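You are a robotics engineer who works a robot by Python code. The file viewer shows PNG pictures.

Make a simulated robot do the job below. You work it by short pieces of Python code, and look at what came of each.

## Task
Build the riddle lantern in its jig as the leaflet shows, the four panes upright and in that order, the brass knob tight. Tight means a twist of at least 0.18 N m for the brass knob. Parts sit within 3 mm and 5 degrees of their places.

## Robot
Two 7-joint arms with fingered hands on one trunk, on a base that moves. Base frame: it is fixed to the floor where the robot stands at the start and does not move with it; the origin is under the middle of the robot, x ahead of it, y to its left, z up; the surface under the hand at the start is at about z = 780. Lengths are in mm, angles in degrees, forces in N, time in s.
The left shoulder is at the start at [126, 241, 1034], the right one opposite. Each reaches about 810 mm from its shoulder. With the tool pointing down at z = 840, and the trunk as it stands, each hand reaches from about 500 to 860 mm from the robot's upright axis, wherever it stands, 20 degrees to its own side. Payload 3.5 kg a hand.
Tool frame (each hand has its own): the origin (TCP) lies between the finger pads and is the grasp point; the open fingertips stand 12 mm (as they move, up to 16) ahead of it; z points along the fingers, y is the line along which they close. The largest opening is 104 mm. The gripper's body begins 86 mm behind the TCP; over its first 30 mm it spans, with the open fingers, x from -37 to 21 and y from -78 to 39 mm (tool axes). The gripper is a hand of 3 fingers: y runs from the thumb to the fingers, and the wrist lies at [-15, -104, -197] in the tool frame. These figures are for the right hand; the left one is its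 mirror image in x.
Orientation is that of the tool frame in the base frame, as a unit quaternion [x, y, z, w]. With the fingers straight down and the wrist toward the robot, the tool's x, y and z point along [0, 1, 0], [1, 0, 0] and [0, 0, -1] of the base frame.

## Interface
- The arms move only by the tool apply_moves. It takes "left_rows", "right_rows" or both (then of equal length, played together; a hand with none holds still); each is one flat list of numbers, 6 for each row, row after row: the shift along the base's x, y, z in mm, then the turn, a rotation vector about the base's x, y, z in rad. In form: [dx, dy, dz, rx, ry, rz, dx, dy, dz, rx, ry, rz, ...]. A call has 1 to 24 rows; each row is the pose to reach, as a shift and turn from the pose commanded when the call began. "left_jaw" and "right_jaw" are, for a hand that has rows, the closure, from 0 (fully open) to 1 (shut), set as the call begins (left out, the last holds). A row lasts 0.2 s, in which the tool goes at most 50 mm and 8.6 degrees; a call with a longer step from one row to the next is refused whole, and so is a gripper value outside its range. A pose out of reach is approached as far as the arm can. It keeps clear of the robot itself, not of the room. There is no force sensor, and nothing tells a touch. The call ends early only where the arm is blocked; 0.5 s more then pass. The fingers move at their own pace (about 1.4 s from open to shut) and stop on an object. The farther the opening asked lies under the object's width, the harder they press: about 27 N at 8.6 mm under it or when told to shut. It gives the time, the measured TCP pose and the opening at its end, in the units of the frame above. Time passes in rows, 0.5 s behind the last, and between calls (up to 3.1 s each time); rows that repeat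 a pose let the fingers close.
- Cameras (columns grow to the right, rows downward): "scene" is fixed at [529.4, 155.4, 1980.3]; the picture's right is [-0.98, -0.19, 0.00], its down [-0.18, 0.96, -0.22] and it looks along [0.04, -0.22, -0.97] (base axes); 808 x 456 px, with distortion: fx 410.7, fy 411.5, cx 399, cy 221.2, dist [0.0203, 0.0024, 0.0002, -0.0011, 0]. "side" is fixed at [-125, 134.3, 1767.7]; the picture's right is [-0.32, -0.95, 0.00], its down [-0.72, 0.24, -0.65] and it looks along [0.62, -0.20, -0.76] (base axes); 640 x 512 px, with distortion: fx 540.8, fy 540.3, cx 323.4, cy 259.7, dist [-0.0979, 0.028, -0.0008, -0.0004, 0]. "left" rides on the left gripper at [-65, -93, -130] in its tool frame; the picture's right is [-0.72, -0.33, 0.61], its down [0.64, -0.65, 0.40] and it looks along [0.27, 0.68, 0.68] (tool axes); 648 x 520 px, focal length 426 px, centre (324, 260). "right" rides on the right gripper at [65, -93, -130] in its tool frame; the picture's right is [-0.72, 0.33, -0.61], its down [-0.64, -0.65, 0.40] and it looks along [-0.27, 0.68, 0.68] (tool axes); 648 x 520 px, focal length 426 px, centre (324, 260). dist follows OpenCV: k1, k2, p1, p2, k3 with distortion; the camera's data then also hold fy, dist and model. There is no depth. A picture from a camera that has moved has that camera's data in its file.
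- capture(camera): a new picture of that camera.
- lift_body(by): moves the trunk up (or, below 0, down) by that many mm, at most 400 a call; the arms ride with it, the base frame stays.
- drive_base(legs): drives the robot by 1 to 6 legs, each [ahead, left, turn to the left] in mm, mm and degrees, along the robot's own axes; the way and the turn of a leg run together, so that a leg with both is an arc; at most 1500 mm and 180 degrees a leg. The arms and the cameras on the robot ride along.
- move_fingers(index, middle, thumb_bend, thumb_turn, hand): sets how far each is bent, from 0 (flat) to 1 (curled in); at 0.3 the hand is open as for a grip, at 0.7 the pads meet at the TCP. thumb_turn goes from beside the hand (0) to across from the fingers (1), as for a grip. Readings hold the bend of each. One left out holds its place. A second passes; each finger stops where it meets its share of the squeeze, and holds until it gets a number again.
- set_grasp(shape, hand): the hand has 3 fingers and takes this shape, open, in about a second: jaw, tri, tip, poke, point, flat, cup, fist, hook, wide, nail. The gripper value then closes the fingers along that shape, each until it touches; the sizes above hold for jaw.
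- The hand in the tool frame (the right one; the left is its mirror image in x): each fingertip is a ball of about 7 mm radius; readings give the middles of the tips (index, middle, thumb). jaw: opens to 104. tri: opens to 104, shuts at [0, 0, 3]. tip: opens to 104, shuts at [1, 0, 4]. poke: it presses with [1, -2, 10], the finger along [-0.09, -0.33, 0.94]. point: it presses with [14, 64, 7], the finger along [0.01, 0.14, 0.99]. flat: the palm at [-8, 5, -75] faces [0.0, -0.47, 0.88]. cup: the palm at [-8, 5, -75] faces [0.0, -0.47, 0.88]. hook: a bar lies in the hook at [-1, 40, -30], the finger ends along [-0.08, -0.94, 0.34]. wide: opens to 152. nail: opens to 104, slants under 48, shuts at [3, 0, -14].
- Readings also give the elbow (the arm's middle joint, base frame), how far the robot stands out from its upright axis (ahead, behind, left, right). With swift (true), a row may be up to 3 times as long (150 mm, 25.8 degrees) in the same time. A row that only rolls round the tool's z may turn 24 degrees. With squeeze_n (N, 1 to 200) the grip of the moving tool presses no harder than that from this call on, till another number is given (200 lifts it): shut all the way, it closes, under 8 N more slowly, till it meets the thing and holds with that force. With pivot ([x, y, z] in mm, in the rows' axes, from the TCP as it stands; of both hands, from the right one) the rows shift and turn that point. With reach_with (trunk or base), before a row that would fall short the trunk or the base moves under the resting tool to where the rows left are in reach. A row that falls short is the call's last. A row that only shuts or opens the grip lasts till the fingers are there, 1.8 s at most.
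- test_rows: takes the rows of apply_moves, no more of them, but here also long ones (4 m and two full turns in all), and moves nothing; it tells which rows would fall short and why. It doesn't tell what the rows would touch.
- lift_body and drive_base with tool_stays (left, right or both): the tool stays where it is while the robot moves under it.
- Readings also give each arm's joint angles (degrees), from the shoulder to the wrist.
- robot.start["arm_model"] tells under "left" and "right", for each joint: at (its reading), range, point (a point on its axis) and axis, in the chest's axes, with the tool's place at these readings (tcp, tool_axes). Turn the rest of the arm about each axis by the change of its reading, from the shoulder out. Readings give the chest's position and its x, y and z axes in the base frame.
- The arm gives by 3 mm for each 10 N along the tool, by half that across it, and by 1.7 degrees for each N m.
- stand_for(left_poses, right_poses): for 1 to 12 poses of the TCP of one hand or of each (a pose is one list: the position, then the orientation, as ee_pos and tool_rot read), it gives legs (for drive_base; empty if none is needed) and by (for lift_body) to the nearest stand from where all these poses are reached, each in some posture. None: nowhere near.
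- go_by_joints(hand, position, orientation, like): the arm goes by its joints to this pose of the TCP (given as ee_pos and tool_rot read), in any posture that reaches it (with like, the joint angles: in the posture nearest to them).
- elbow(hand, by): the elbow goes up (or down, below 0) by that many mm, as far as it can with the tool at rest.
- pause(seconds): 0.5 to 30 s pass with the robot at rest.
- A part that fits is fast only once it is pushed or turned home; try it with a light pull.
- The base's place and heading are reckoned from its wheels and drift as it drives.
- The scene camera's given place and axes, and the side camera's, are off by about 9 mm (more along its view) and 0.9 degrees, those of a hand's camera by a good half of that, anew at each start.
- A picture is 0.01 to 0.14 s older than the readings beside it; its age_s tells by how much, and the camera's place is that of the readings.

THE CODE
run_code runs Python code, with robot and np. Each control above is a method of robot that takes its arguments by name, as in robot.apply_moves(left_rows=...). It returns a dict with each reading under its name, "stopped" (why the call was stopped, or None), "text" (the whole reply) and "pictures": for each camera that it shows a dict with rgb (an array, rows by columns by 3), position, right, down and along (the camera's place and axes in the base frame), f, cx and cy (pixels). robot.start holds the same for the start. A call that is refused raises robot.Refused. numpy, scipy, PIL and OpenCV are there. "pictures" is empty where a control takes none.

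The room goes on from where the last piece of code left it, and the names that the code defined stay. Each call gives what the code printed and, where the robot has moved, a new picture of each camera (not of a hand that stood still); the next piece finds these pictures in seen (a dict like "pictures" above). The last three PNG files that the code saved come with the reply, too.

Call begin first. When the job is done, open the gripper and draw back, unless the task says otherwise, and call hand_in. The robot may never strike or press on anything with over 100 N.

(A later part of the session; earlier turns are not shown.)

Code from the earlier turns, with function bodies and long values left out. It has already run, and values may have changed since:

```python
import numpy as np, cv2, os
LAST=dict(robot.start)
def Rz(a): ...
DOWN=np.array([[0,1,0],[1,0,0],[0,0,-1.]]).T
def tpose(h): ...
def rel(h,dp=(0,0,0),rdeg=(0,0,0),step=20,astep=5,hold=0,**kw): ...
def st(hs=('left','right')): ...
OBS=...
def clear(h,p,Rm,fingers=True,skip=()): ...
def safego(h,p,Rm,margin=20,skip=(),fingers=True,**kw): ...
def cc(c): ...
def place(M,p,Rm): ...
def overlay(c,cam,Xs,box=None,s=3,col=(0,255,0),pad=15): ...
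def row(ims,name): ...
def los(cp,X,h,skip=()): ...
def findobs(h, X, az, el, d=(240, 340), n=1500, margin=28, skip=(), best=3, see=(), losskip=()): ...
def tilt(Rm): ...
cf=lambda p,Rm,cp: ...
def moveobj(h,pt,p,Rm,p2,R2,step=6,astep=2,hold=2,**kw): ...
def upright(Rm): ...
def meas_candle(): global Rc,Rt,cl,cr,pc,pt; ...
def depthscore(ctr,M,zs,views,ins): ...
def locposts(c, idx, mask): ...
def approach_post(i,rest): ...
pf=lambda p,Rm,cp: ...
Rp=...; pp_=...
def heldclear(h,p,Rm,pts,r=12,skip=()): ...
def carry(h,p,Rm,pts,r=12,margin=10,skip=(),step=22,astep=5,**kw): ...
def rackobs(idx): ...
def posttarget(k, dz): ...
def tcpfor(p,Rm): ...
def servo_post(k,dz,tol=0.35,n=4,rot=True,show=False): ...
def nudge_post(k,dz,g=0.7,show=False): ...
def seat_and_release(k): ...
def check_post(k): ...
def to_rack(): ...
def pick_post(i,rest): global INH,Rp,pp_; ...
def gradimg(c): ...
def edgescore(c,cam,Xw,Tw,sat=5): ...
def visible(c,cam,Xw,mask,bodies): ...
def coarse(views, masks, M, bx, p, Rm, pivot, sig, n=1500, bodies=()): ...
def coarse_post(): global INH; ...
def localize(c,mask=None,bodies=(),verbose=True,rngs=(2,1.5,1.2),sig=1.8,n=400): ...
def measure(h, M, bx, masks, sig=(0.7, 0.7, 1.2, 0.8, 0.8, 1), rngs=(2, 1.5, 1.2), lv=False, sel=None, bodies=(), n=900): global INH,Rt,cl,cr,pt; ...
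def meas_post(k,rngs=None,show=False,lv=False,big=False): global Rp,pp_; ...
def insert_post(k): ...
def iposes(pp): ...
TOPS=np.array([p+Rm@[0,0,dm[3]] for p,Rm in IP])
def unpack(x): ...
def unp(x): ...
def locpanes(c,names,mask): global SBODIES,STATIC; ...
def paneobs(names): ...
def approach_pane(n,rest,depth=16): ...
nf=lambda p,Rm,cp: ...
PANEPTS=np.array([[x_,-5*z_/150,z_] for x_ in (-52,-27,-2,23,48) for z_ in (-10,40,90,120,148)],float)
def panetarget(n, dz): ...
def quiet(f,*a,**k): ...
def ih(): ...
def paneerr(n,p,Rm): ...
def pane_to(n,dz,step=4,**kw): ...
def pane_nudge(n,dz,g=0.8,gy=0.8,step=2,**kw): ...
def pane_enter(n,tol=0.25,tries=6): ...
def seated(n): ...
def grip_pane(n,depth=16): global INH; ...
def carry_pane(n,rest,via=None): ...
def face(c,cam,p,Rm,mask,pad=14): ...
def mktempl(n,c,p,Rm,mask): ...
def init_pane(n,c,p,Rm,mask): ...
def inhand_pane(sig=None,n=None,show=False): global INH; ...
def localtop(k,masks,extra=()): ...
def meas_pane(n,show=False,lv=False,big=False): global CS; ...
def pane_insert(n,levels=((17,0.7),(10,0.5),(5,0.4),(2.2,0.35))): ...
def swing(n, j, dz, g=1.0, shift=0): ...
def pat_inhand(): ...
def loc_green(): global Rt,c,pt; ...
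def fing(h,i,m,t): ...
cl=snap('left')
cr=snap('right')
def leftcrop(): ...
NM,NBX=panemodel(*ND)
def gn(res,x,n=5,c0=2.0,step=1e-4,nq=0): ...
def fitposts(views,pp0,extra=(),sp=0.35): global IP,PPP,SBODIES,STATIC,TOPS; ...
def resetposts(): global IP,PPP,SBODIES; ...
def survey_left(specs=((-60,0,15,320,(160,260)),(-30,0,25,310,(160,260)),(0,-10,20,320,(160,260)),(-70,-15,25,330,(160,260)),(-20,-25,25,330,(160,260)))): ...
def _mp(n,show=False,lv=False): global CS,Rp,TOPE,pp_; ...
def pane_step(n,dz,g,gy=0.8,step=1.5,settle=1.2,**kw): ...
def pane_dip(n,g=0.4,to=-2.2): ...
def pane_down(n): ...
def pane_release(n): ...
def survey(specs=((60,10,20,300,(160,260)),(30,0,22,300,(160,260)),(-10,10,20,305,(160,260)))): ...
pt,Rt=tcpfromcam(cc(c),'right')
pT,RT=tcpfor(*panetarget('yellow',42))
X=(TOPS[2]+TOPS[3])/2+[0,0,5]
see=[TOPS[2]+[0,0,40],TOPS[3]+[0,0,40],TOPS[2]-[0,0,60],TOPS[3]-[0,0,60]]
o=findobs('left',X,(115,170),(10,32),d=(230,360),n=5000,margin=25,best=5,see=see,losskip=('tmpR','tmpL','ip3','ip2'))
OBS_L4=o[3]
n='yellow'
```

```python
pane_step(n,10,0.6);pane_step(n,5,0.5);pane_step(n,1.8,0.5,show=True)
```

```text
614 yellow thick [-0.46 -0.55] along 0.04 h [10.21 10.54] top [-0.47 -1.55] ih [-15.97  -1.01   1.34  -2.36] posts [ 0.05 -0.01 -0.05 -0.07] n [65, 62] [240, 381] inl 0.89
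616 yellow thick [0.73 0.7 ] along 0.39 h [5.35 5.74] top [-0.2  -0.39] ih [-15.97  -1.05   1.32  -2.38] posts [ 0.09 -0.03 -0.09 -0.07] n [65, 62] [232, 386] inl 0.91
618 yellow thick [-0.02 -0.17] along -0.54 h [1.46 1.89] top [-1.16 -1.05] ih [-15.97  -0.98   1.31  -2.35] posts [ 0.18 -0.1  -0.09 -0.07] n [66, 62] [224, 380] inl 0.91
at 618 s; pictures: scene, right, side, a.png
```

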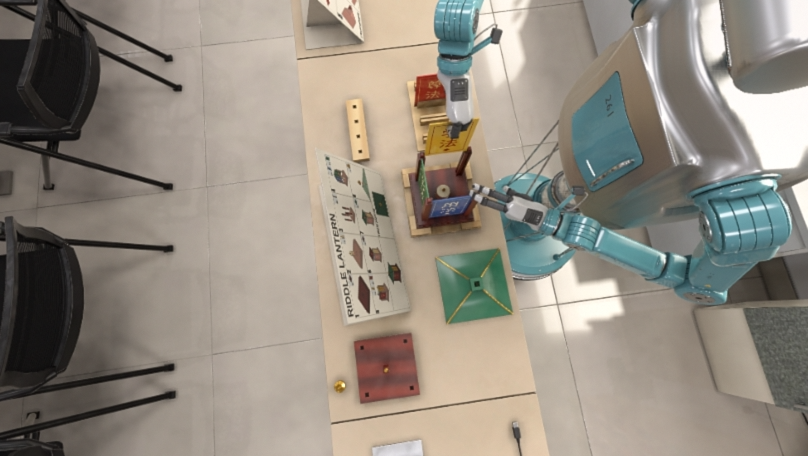

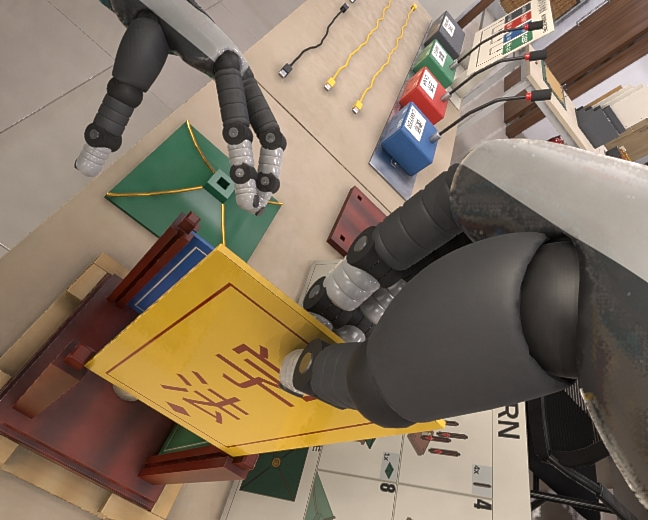

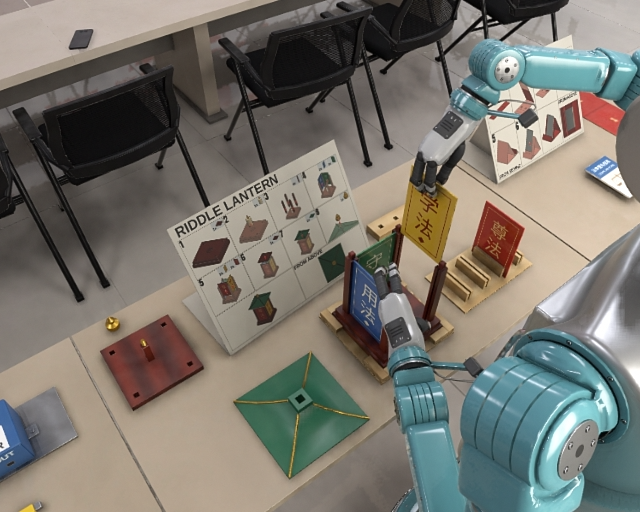

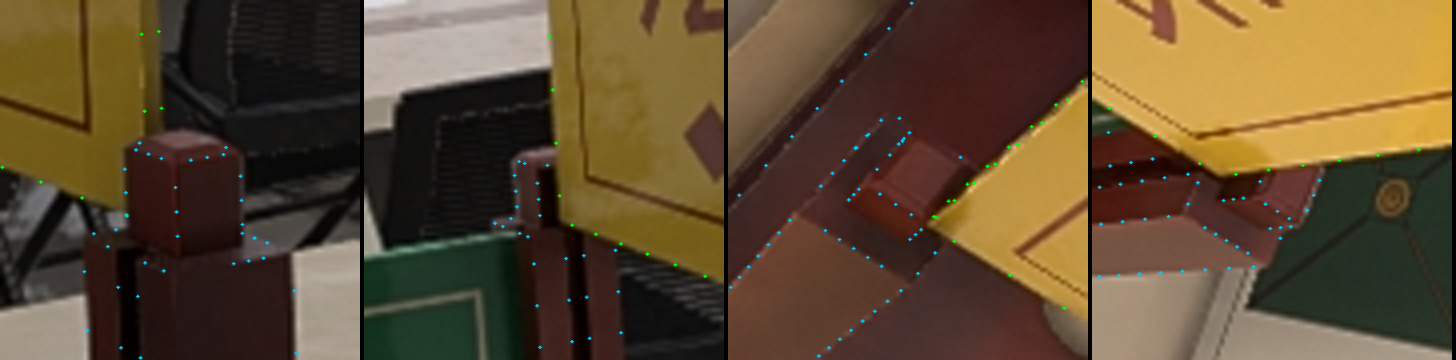

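```python
print(pane_dip(n))
```

```text
620 yellow thick [-0.26 -0.27] along 0.46 h [-2.75 -2.33] top [-0.19 -1.11] ih [-15.94  -0.95   1.3   -2.39] posts [ 0.08 -0.04 -0.1  -0.08] n [63, 62] [224, 376] inl 0.90
True
at 620 s; pictures: scene, right, side, a.png
```

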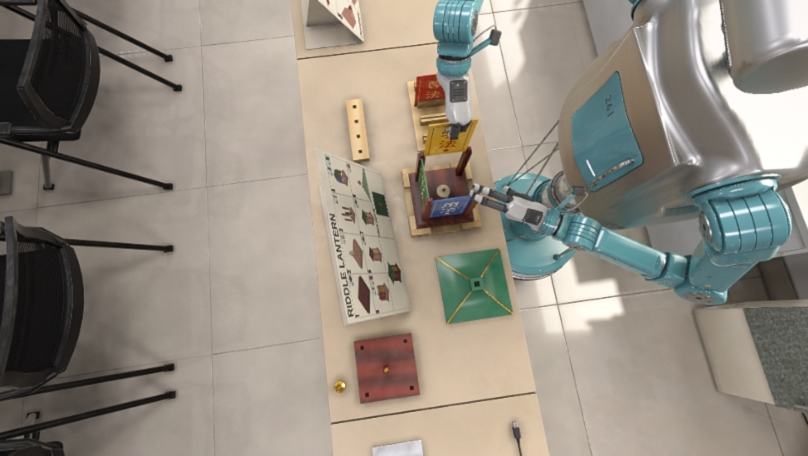

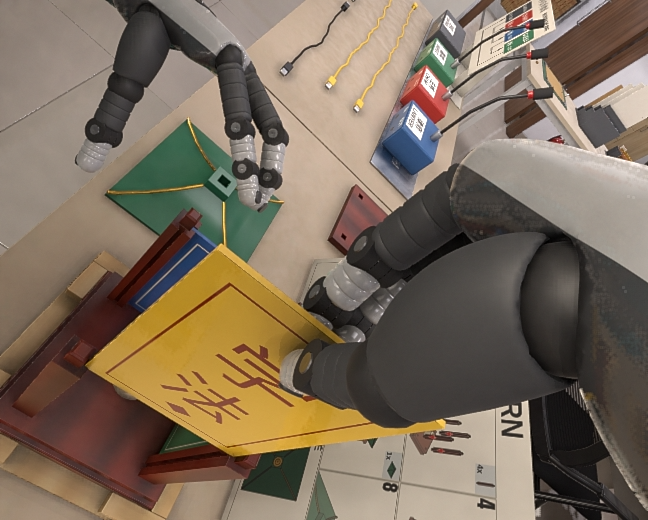

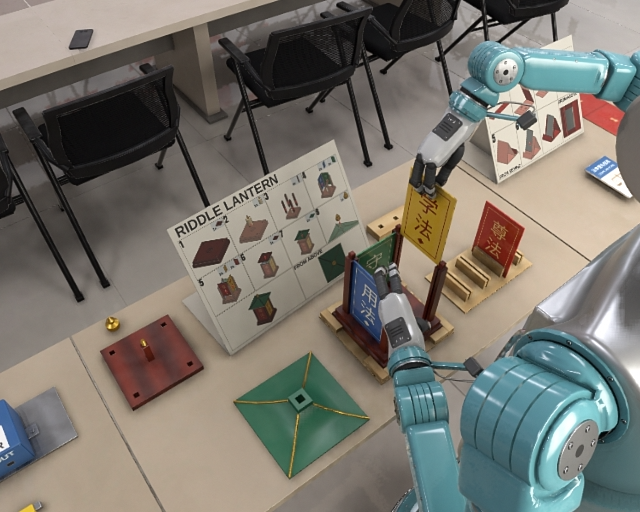

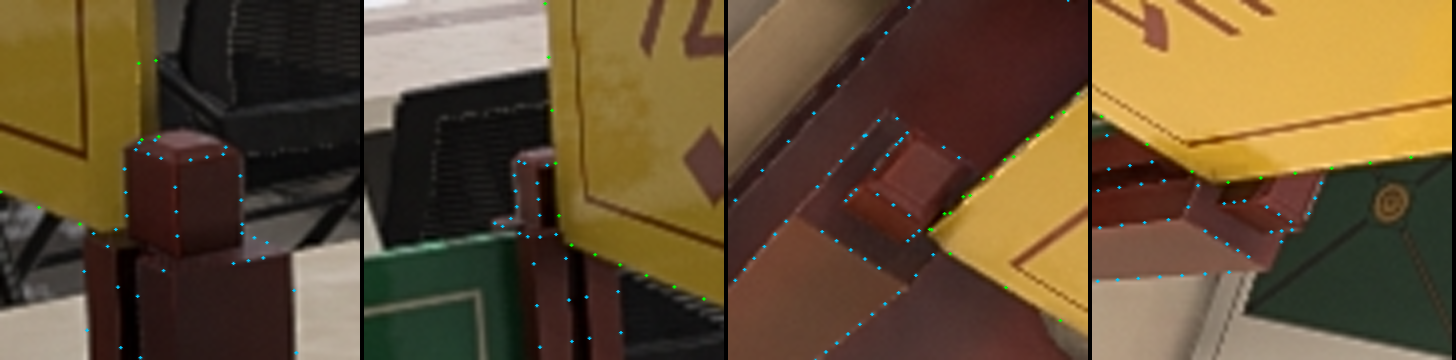

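```python
p_,R_=tpose('right');print(clear('right',p_-[0,0,167],R_,fingers=False))
ok=pane_down(n);print(ok)
```

```text
(np.float64(41.6), 'ip3')
622 yellow thick [-0.27 -0.24] along -0.15 h [-15.44 -15.01] top [-0.81 -1.11] ih [-16.07  -0.96   1.26  -2.41] posts [ 0.08 -0.02 -0.07 -0.07] n [60, 58] [225, 376] inl 0.90
624 yellow thick [0.19 0.31] along 0.56 h [-39.16 -38.79] top [-0.03 -0.66] ih [-16.21  -0.99   1.32  -2.4 ] posts [-0.01  0.04 -0.   -0.1 ] n [54, 51] [215, 370] inl 0.89
-75 tcp says -76.6 in hand change [ 0.17 -0.26 -0.56  0.15 -0.05  0.07]
-115 tcp says -116.4 in hand change [-0.25 -1.6  -4.41 -0.07 -0.04  1.17]
does not follow
False
at 628 s; pictures: scene, right, side
```

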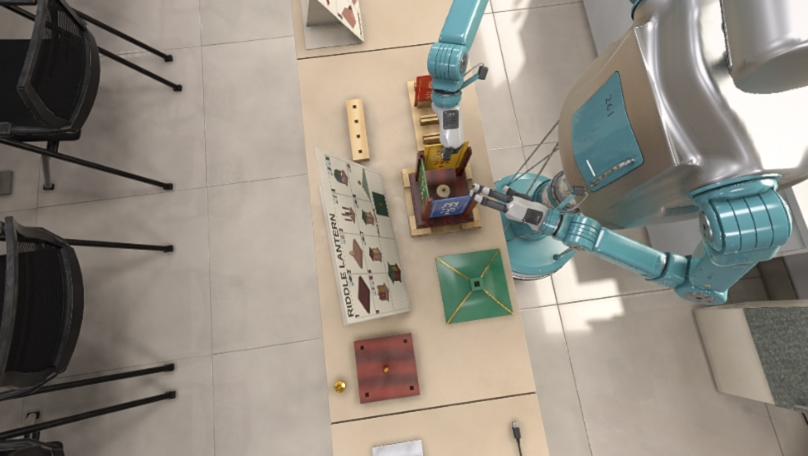

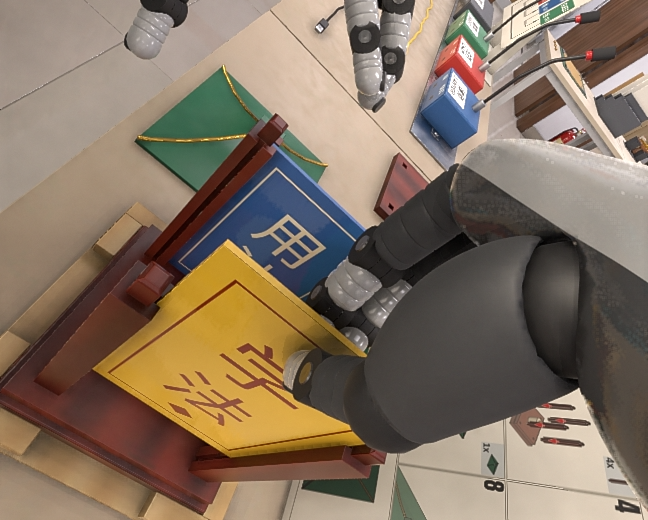

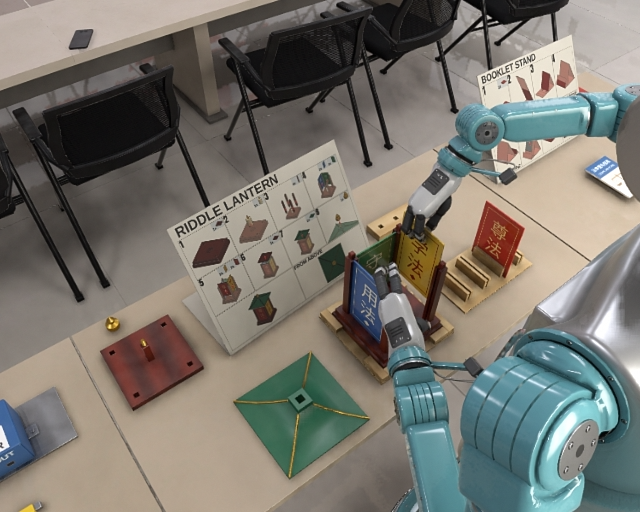

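```python
print(LAST['right_fingertips'],LAST['right_bend'],tpose('right')[0]);st()
meas_pane(n,show=True)
Xw=place(NM,pp_,Rp)[0]
row([overlay(cl,cc(cl),[Xw[measure.E[0][2]],measure.XS[measure.ES[0][2]]],box=(340,100,640,520),s=2.2),overlay(cr,cc(cr),[Xw[measure.E[1][2]],measure.XS[measure.ES[1][2]]],box=(0,100,420,520),s=2.2)],'b.png')
```

```text
[[5.0, 3.4, 3.2], [-11.1, 5.1, 1.3], [-0.4, -8.8, 1.2]] [0.71, 0.71, 0.67, 1.0] [ 373.36 -410.21 1027.3 ]
left T [ 284.43 -292.29 1023.2 ] rpy [-47.96 -36.78   6.18] gap 100.4 q [-23.6, 18.5, -23.0, 129.9, 10.3, -12.1, 31.3] elb [-130.27  -17.46 1044.2 ]
right T [ 373.36 -410.21 1027.3 ] rpy [-1.42  0.56 88.3 ] gap 0.0 q [77.5, 37.7, -85.7, 99.5, 94.3, -54.2, -32.8] elb [ 223.83 -743.85 1247.3 ]
628 yellow thick [ 1.11 -0.12] along -0.34 h [-111.72 -112.25] top [ 0.55 -1.39] ih [-19.98  -1.12   1.77  -1.14] posts [-0.    0.06  0.26 -1.51] n [56, 29] [187, 296] inl 0.81
at 628 s; pictures: a.png, b.png
```

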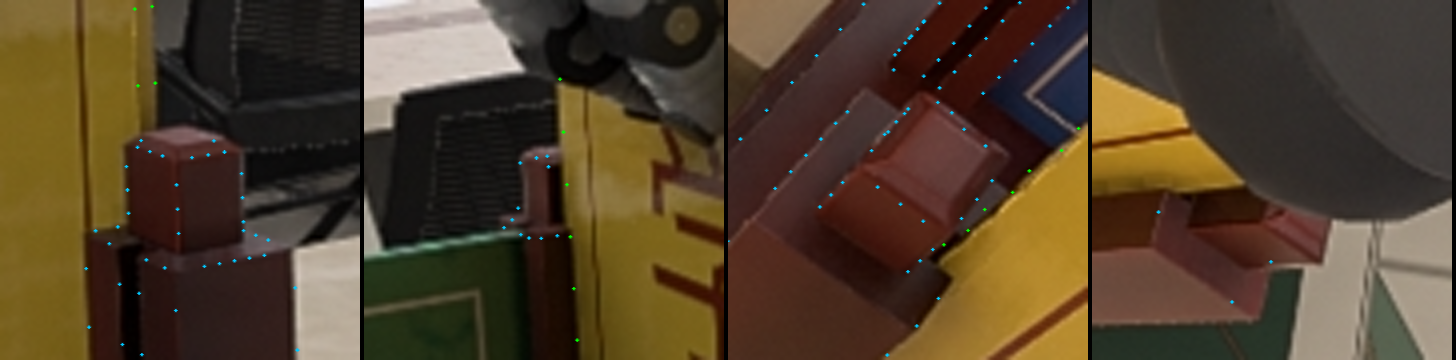

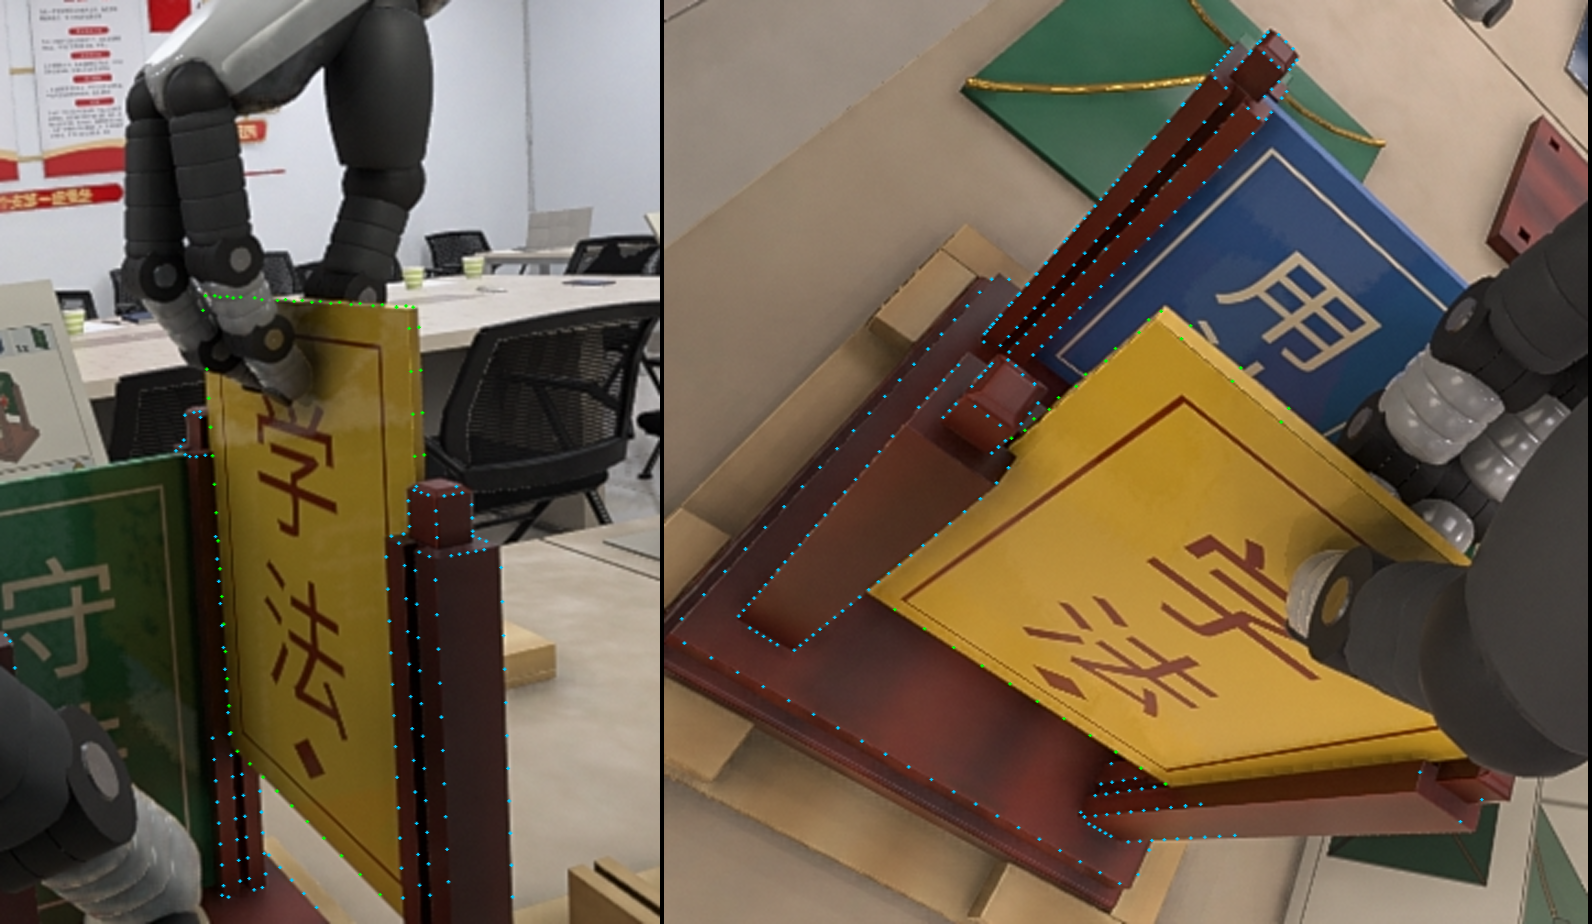

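```python
rel('right',(0,0.3,8),step=2,hold=4)
print(LAST['right_fingertips'],LAST['right_bend'],tpose('right')[0])
meas_pane(n,show=True)
Xw=place(NM,pp_,Rp)[0]
row([overlay(cl,cc(cl),[Xw[measure.E[0][2]],measure.XS[measure.ES[0][2]]],box=(340,100,640,520),s=2.2),overlay(cr,cc(cr),[Xw[measure.E[1][2]],measure.XS[measure.ES[1][2]]],box=(0,100,420,520),s=2.2)],'b.png')
```

```text
[[5.0, 3.4, 3.2], [-11.1, 5.1, 1.3], [-0.4, -8.8, 1.2]] [0.71, 0.71, 0.67, 1.0] [ 373.68 -409.26 1034.7 ]
630 yellow thick [ 0.93 -1.28] along 1.60 h [-104.89 -104.72] top [ 0.73 -1.95] ih [-19.63  -0.96   1.37  -1.01] posts [ 0.03  0.04 -1.41 -0.53] n [57, 32] [195, 302] inl 0.79
at 630 s; pictures: scene, right, side, a.png, b.png
```

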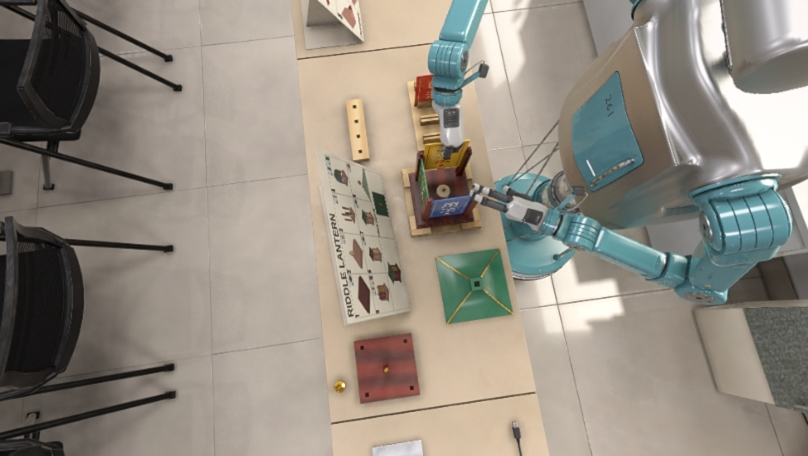

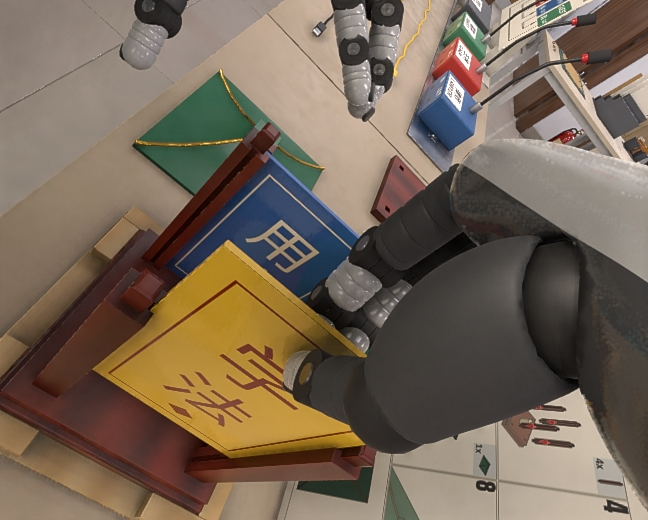

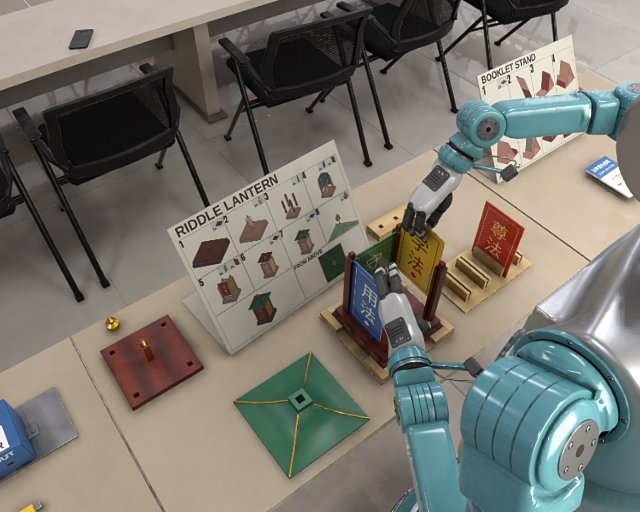

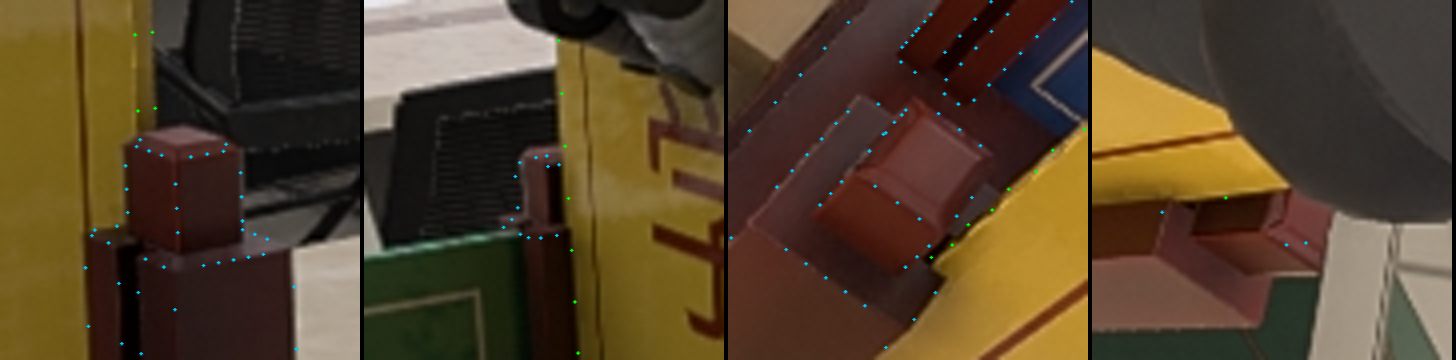

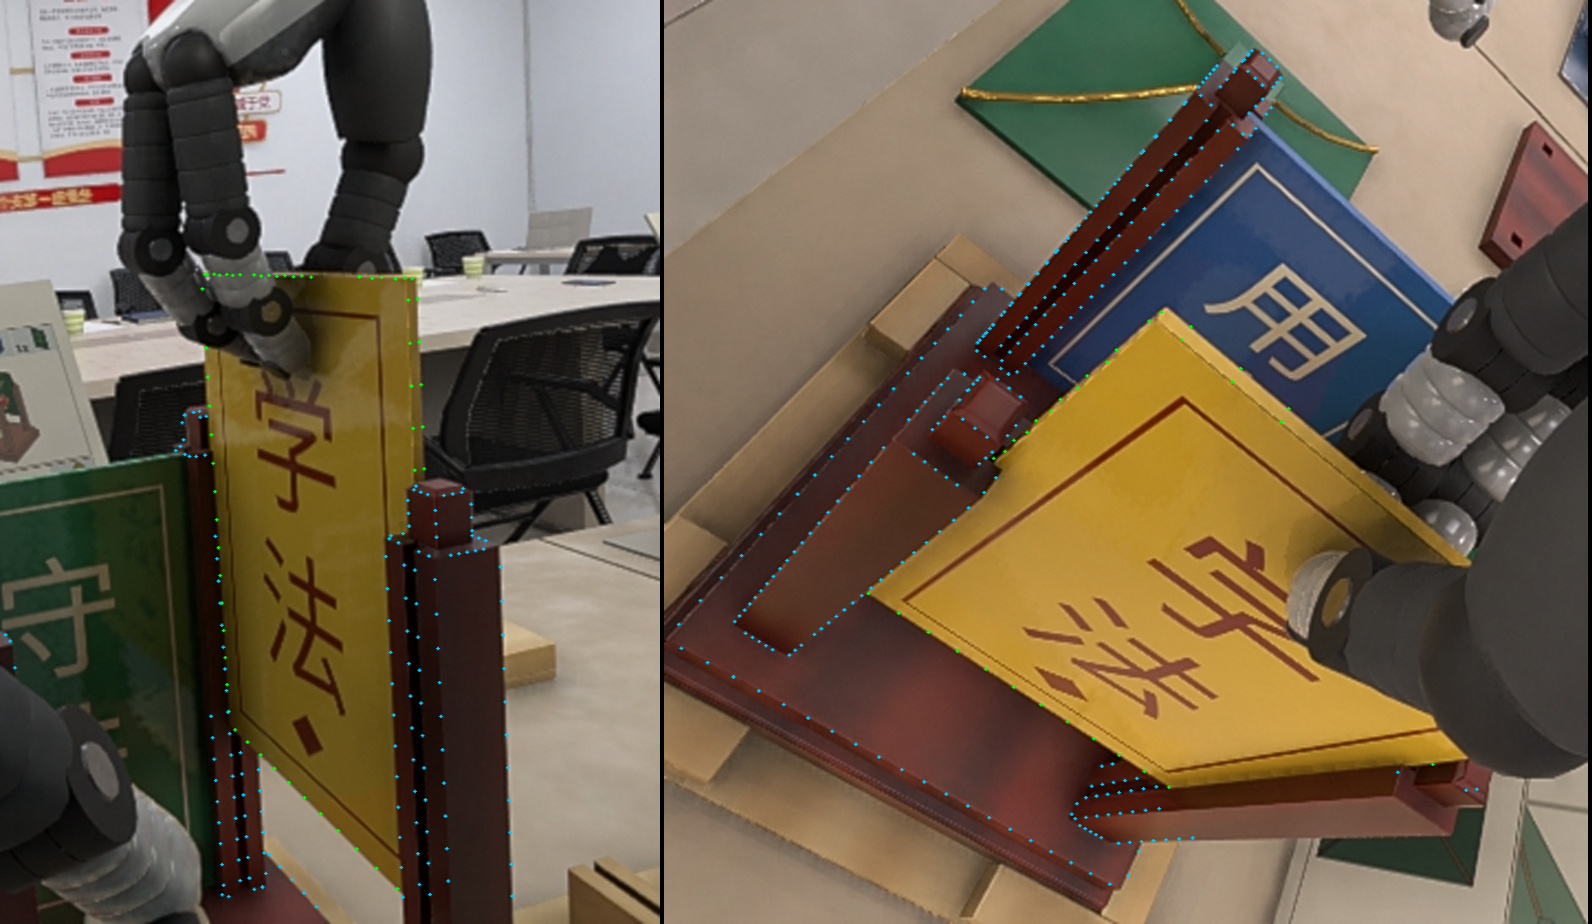

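```python
tp,tR=panetarget(n,0)
moveobj('right',pt,pp_,np.eye(3),pp_+tR@[-0.5,1.6,0],Rz(1.3),step=1,astep=0.5,hold=4)
print(LAST['right_fingertips'],LAST['right_bend'],tpose('right')[0])
meas_pane(n,show=True)
```

```text
[[5.0, 3.4, 3.2], [-11.1, 5.1, 1.3], [-0.4, -8.8, 1.2]] [0.71, 0.71, 0.67, 1.0] [ 371.66 -407.43 1036.4 ]
631 yellow thick [ 0.98 -0.45] along -0.88 h [-104.11 -104.25] top [-0.62  0.9 ] ih [-20.89  -0.74   1.61  -0.24] posts [-0.05  0.19  0.11 -0.24] n [52, 29] [198, 328] inl 0.81
at 631 s; pictures: scene, side, a.png
```

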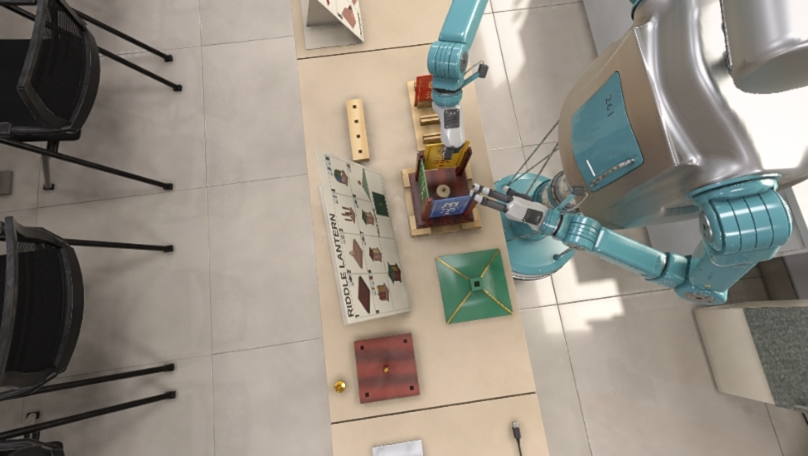

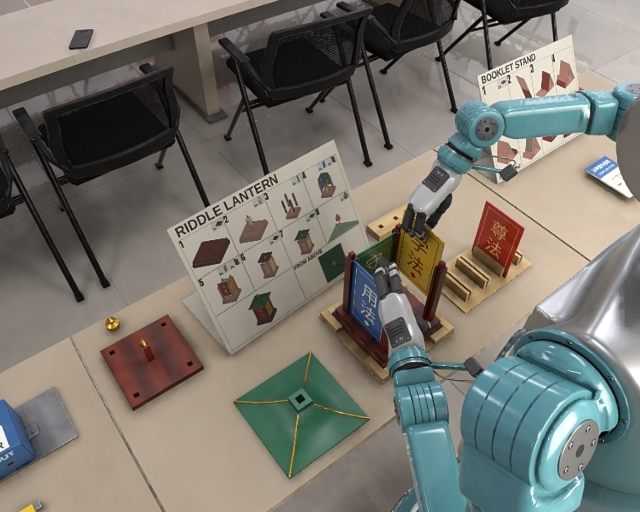

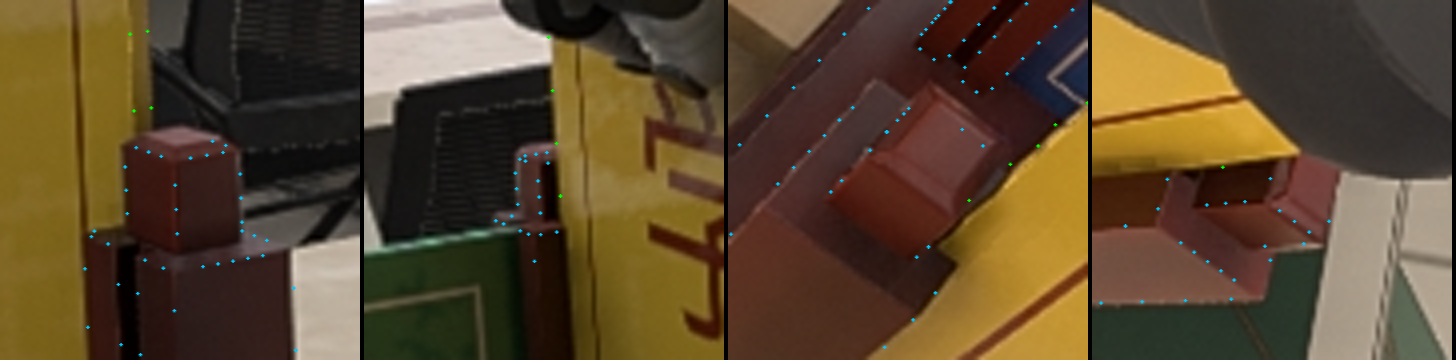

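```python
def pane_down2(levels,first=np.zeros(3)):
    h=CS[:,2].mean();i0=pat_inhand();z0=tpose('right')[0][2]-h
    for L in levels:
        rel('right',first+[0,0,L-h],step=3 if L>-160 else 2,hold=2);first=first*0;i1=pat_inhand();h=tpose('right')[0][2]-z0
        print(L,'tcp says %.1f'%h,'in hand change',i1-i0,LAST['right_fingertips'])
        if abs(i1[5]-i0[5])>1.5 or (L>-168 and (abs(h-L)>3.5 or abs(i1[2]-i0[2])>2.5)): print('does not follow');return False
    return True
print(pane_down2((-120,-140,-158,-166),tR@[0.4,-0.5,0]));meas_pane(n,show=True)
```

```text
-120 tcp says -121.8 in hand change [-0.09 -0.01  0.07 -0.03  0.24 -0.07] [[5.0, 3.4, 3.2], [-11.1, 5.1, 1.3], [-0.4, -8.8, 1.2]]
-140 tcp says -139.2 in hand change [-0.05 -0.1  -0.06 -0.05  0.41 -0.17] [[5.0, 3.4, 3.2], [-11.1, 5.1, 1.3], [-0.4, -8.8, 1.2]]
-158 tcp says -158.6 in hand change [-0.3   0.02  0.41 -0.19  0.47 -0.24] [[5.0, 3.4, 3.2], [-10.7, 3.9, 2.0], [-0.4, -8.8, 1.2]]
-166 tcp says -166.1 in hand change [-0.13 -0.16  0.18 -0.12  0.33 -0.32] [[5.0, 3.4, 3.2], [-10.7, 3.9, 2.0], [-0.4, -8.8, 1.2]]
True
638 yellow thick [ 0.59 -0.26] along -2.24 h [-164.37 -164.41] top [-2.14  0.35] ih [-19.75  -0.54   1.55  -0.71] posts [ 0.04  0.    0.04 -0.02] n [35, 28] [142, 272] inl 0.84
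at 638 s; pictures: scene, right, side, a.png
```

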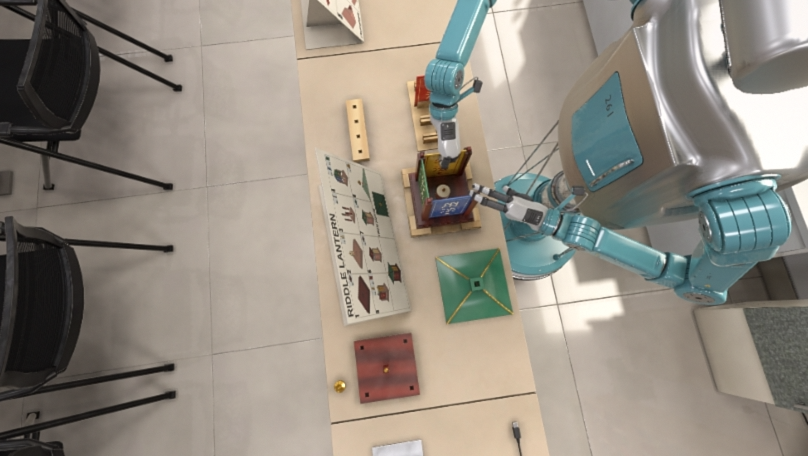

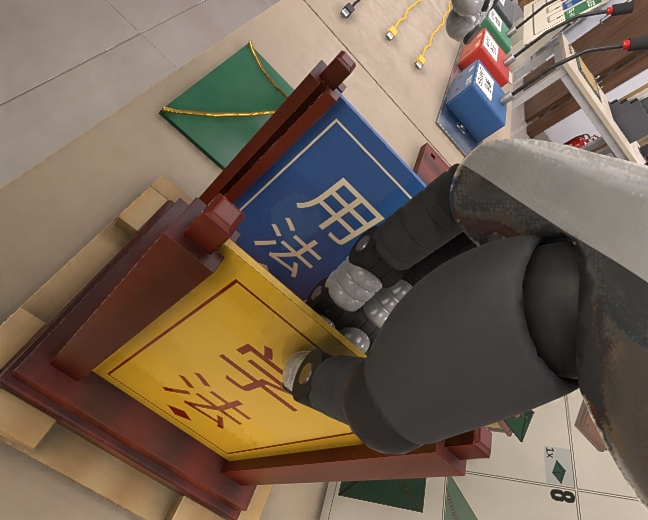

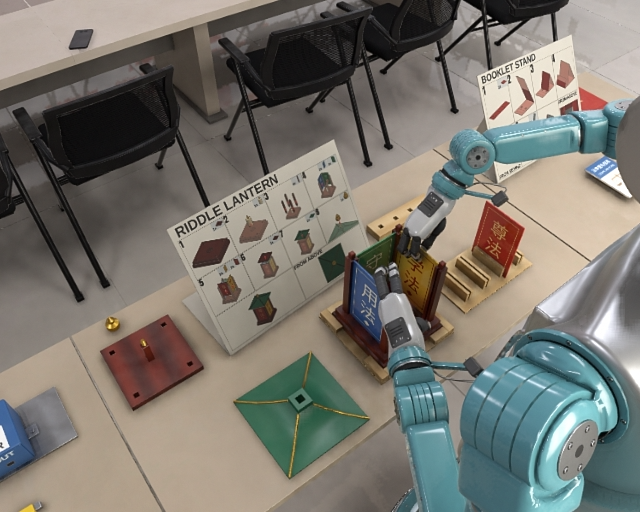

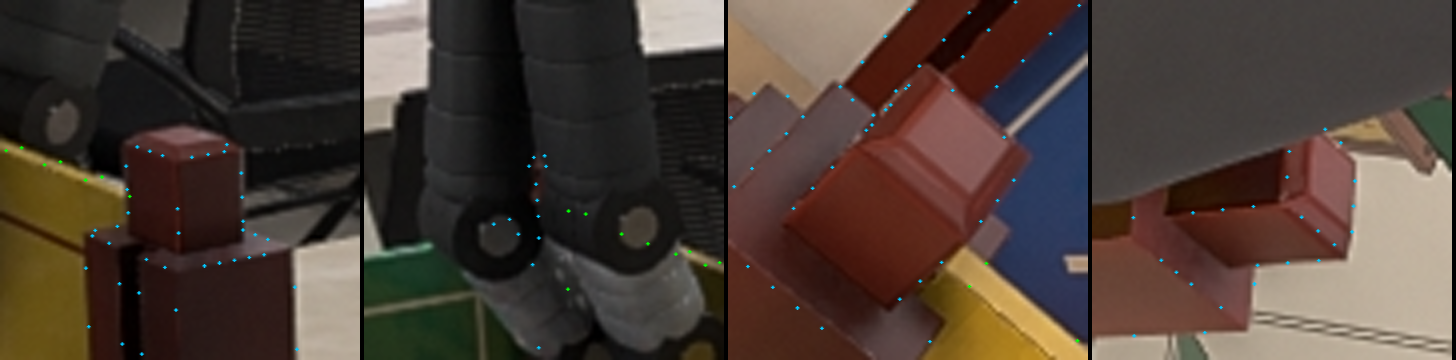

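```python
i0=pat_inhand();rel('right',(0,0,-4.0),step=1.5,hold=2);print(pat_inhand()-i0,tpose('right')[0])
pane_release(n)
print(safego('left',[300,-170,1050],tpose('left')[1],margin=20))
V=survey()
```

```text
[-0.15  0.09  0.15  0.03  0.07 -0.03] [ 371.82 -408.22  971.3 ]
(0.6, 0.6, 0.6) gap 26.5 [[6.7, 20.2, 4.8], [-10.9, 21.1, 4.3], [-2.1, -21.3, 2.9]] [0.6, 0.6, 0.59, 1.0]
  residual left [ 0.23 -1.38  2.9 ] [-0.1  -0.1  -0.07]
True
3 views
[[ 0.15  0.07  0.07  0.   -0.3 ]
 [ 0.35 -0.1   0.09 -0.04 -2.49]
 [ 0.43  0.04  0.18  0.06  0.76]
 [ 0.09  0.24  0.08  0.04 -0.3 ]]
inl 0.89
cam dev [ 0.61  0.39 -0.51]
at 650 s; pictures: scene, right, left, side, a.png
```

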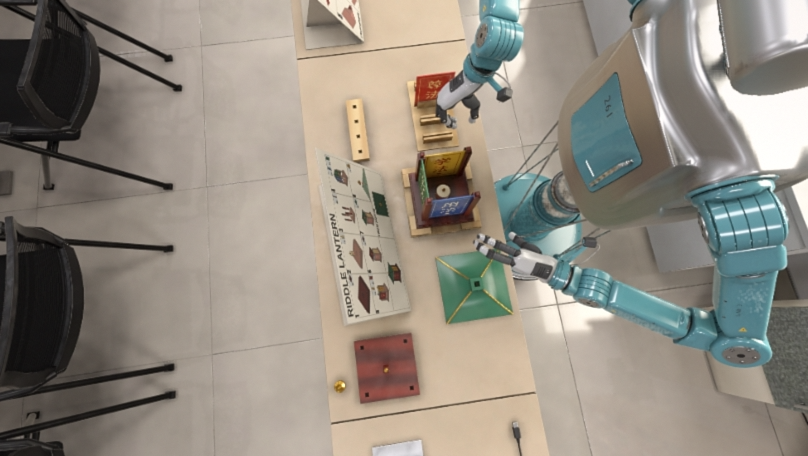

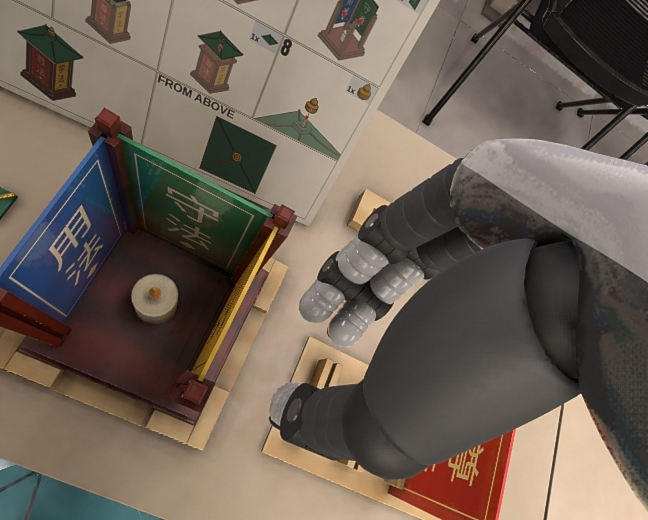

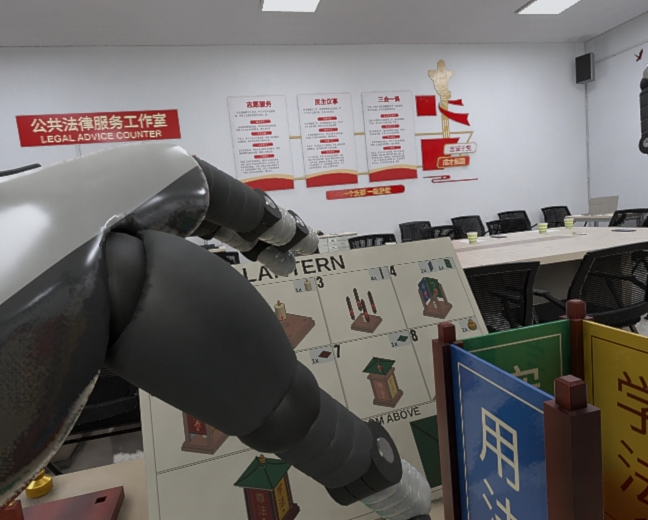

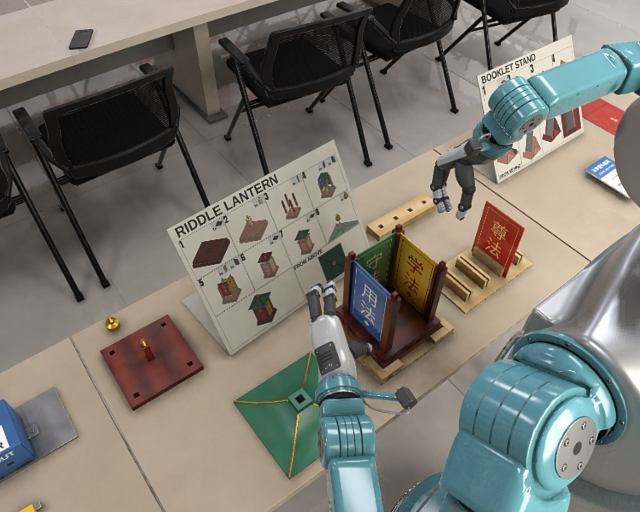

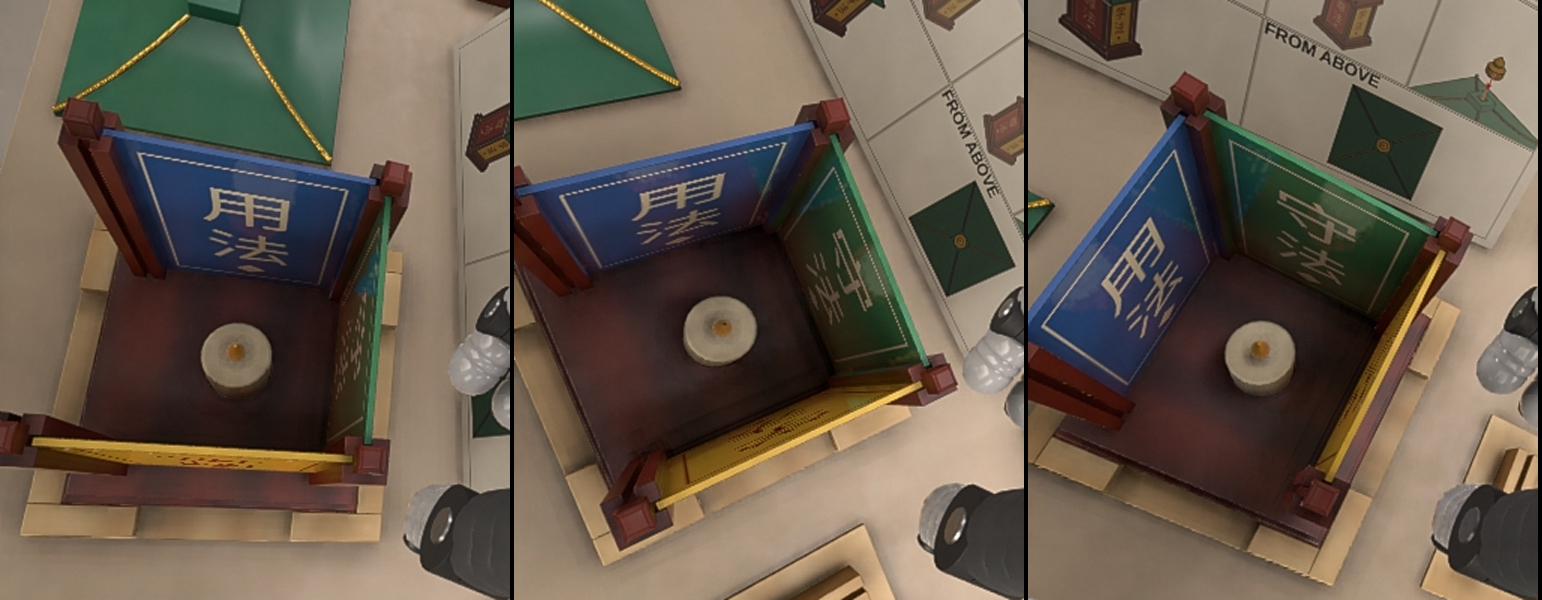

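```python
print(safego('right',[400,-600,1110],Rz(80)@DOWN,fingers=False))
print(approach_pane('red',['red'],depth=18))
```

```text
True
every row is in reach
right fingertips at the last pose, as now bent (base frame): [[533.0, -493.0, 
 loc right n 46 of 47 inl 44 dev [-1.21 -1.11  0.02] [-0.01  0.02 -0.01]
above [-0.43 -0.97 46.36]
 loc right n 39 of 39 inl 31 dev [-0.46 -1.21 -0.67] [ 0.01  0.02 -0.  ]
at [ 0.29 -0.39 -1.22] [ 0.25 -0.32  0.15]
True
at 657 s; pictures: scene, right, side, a.png
```

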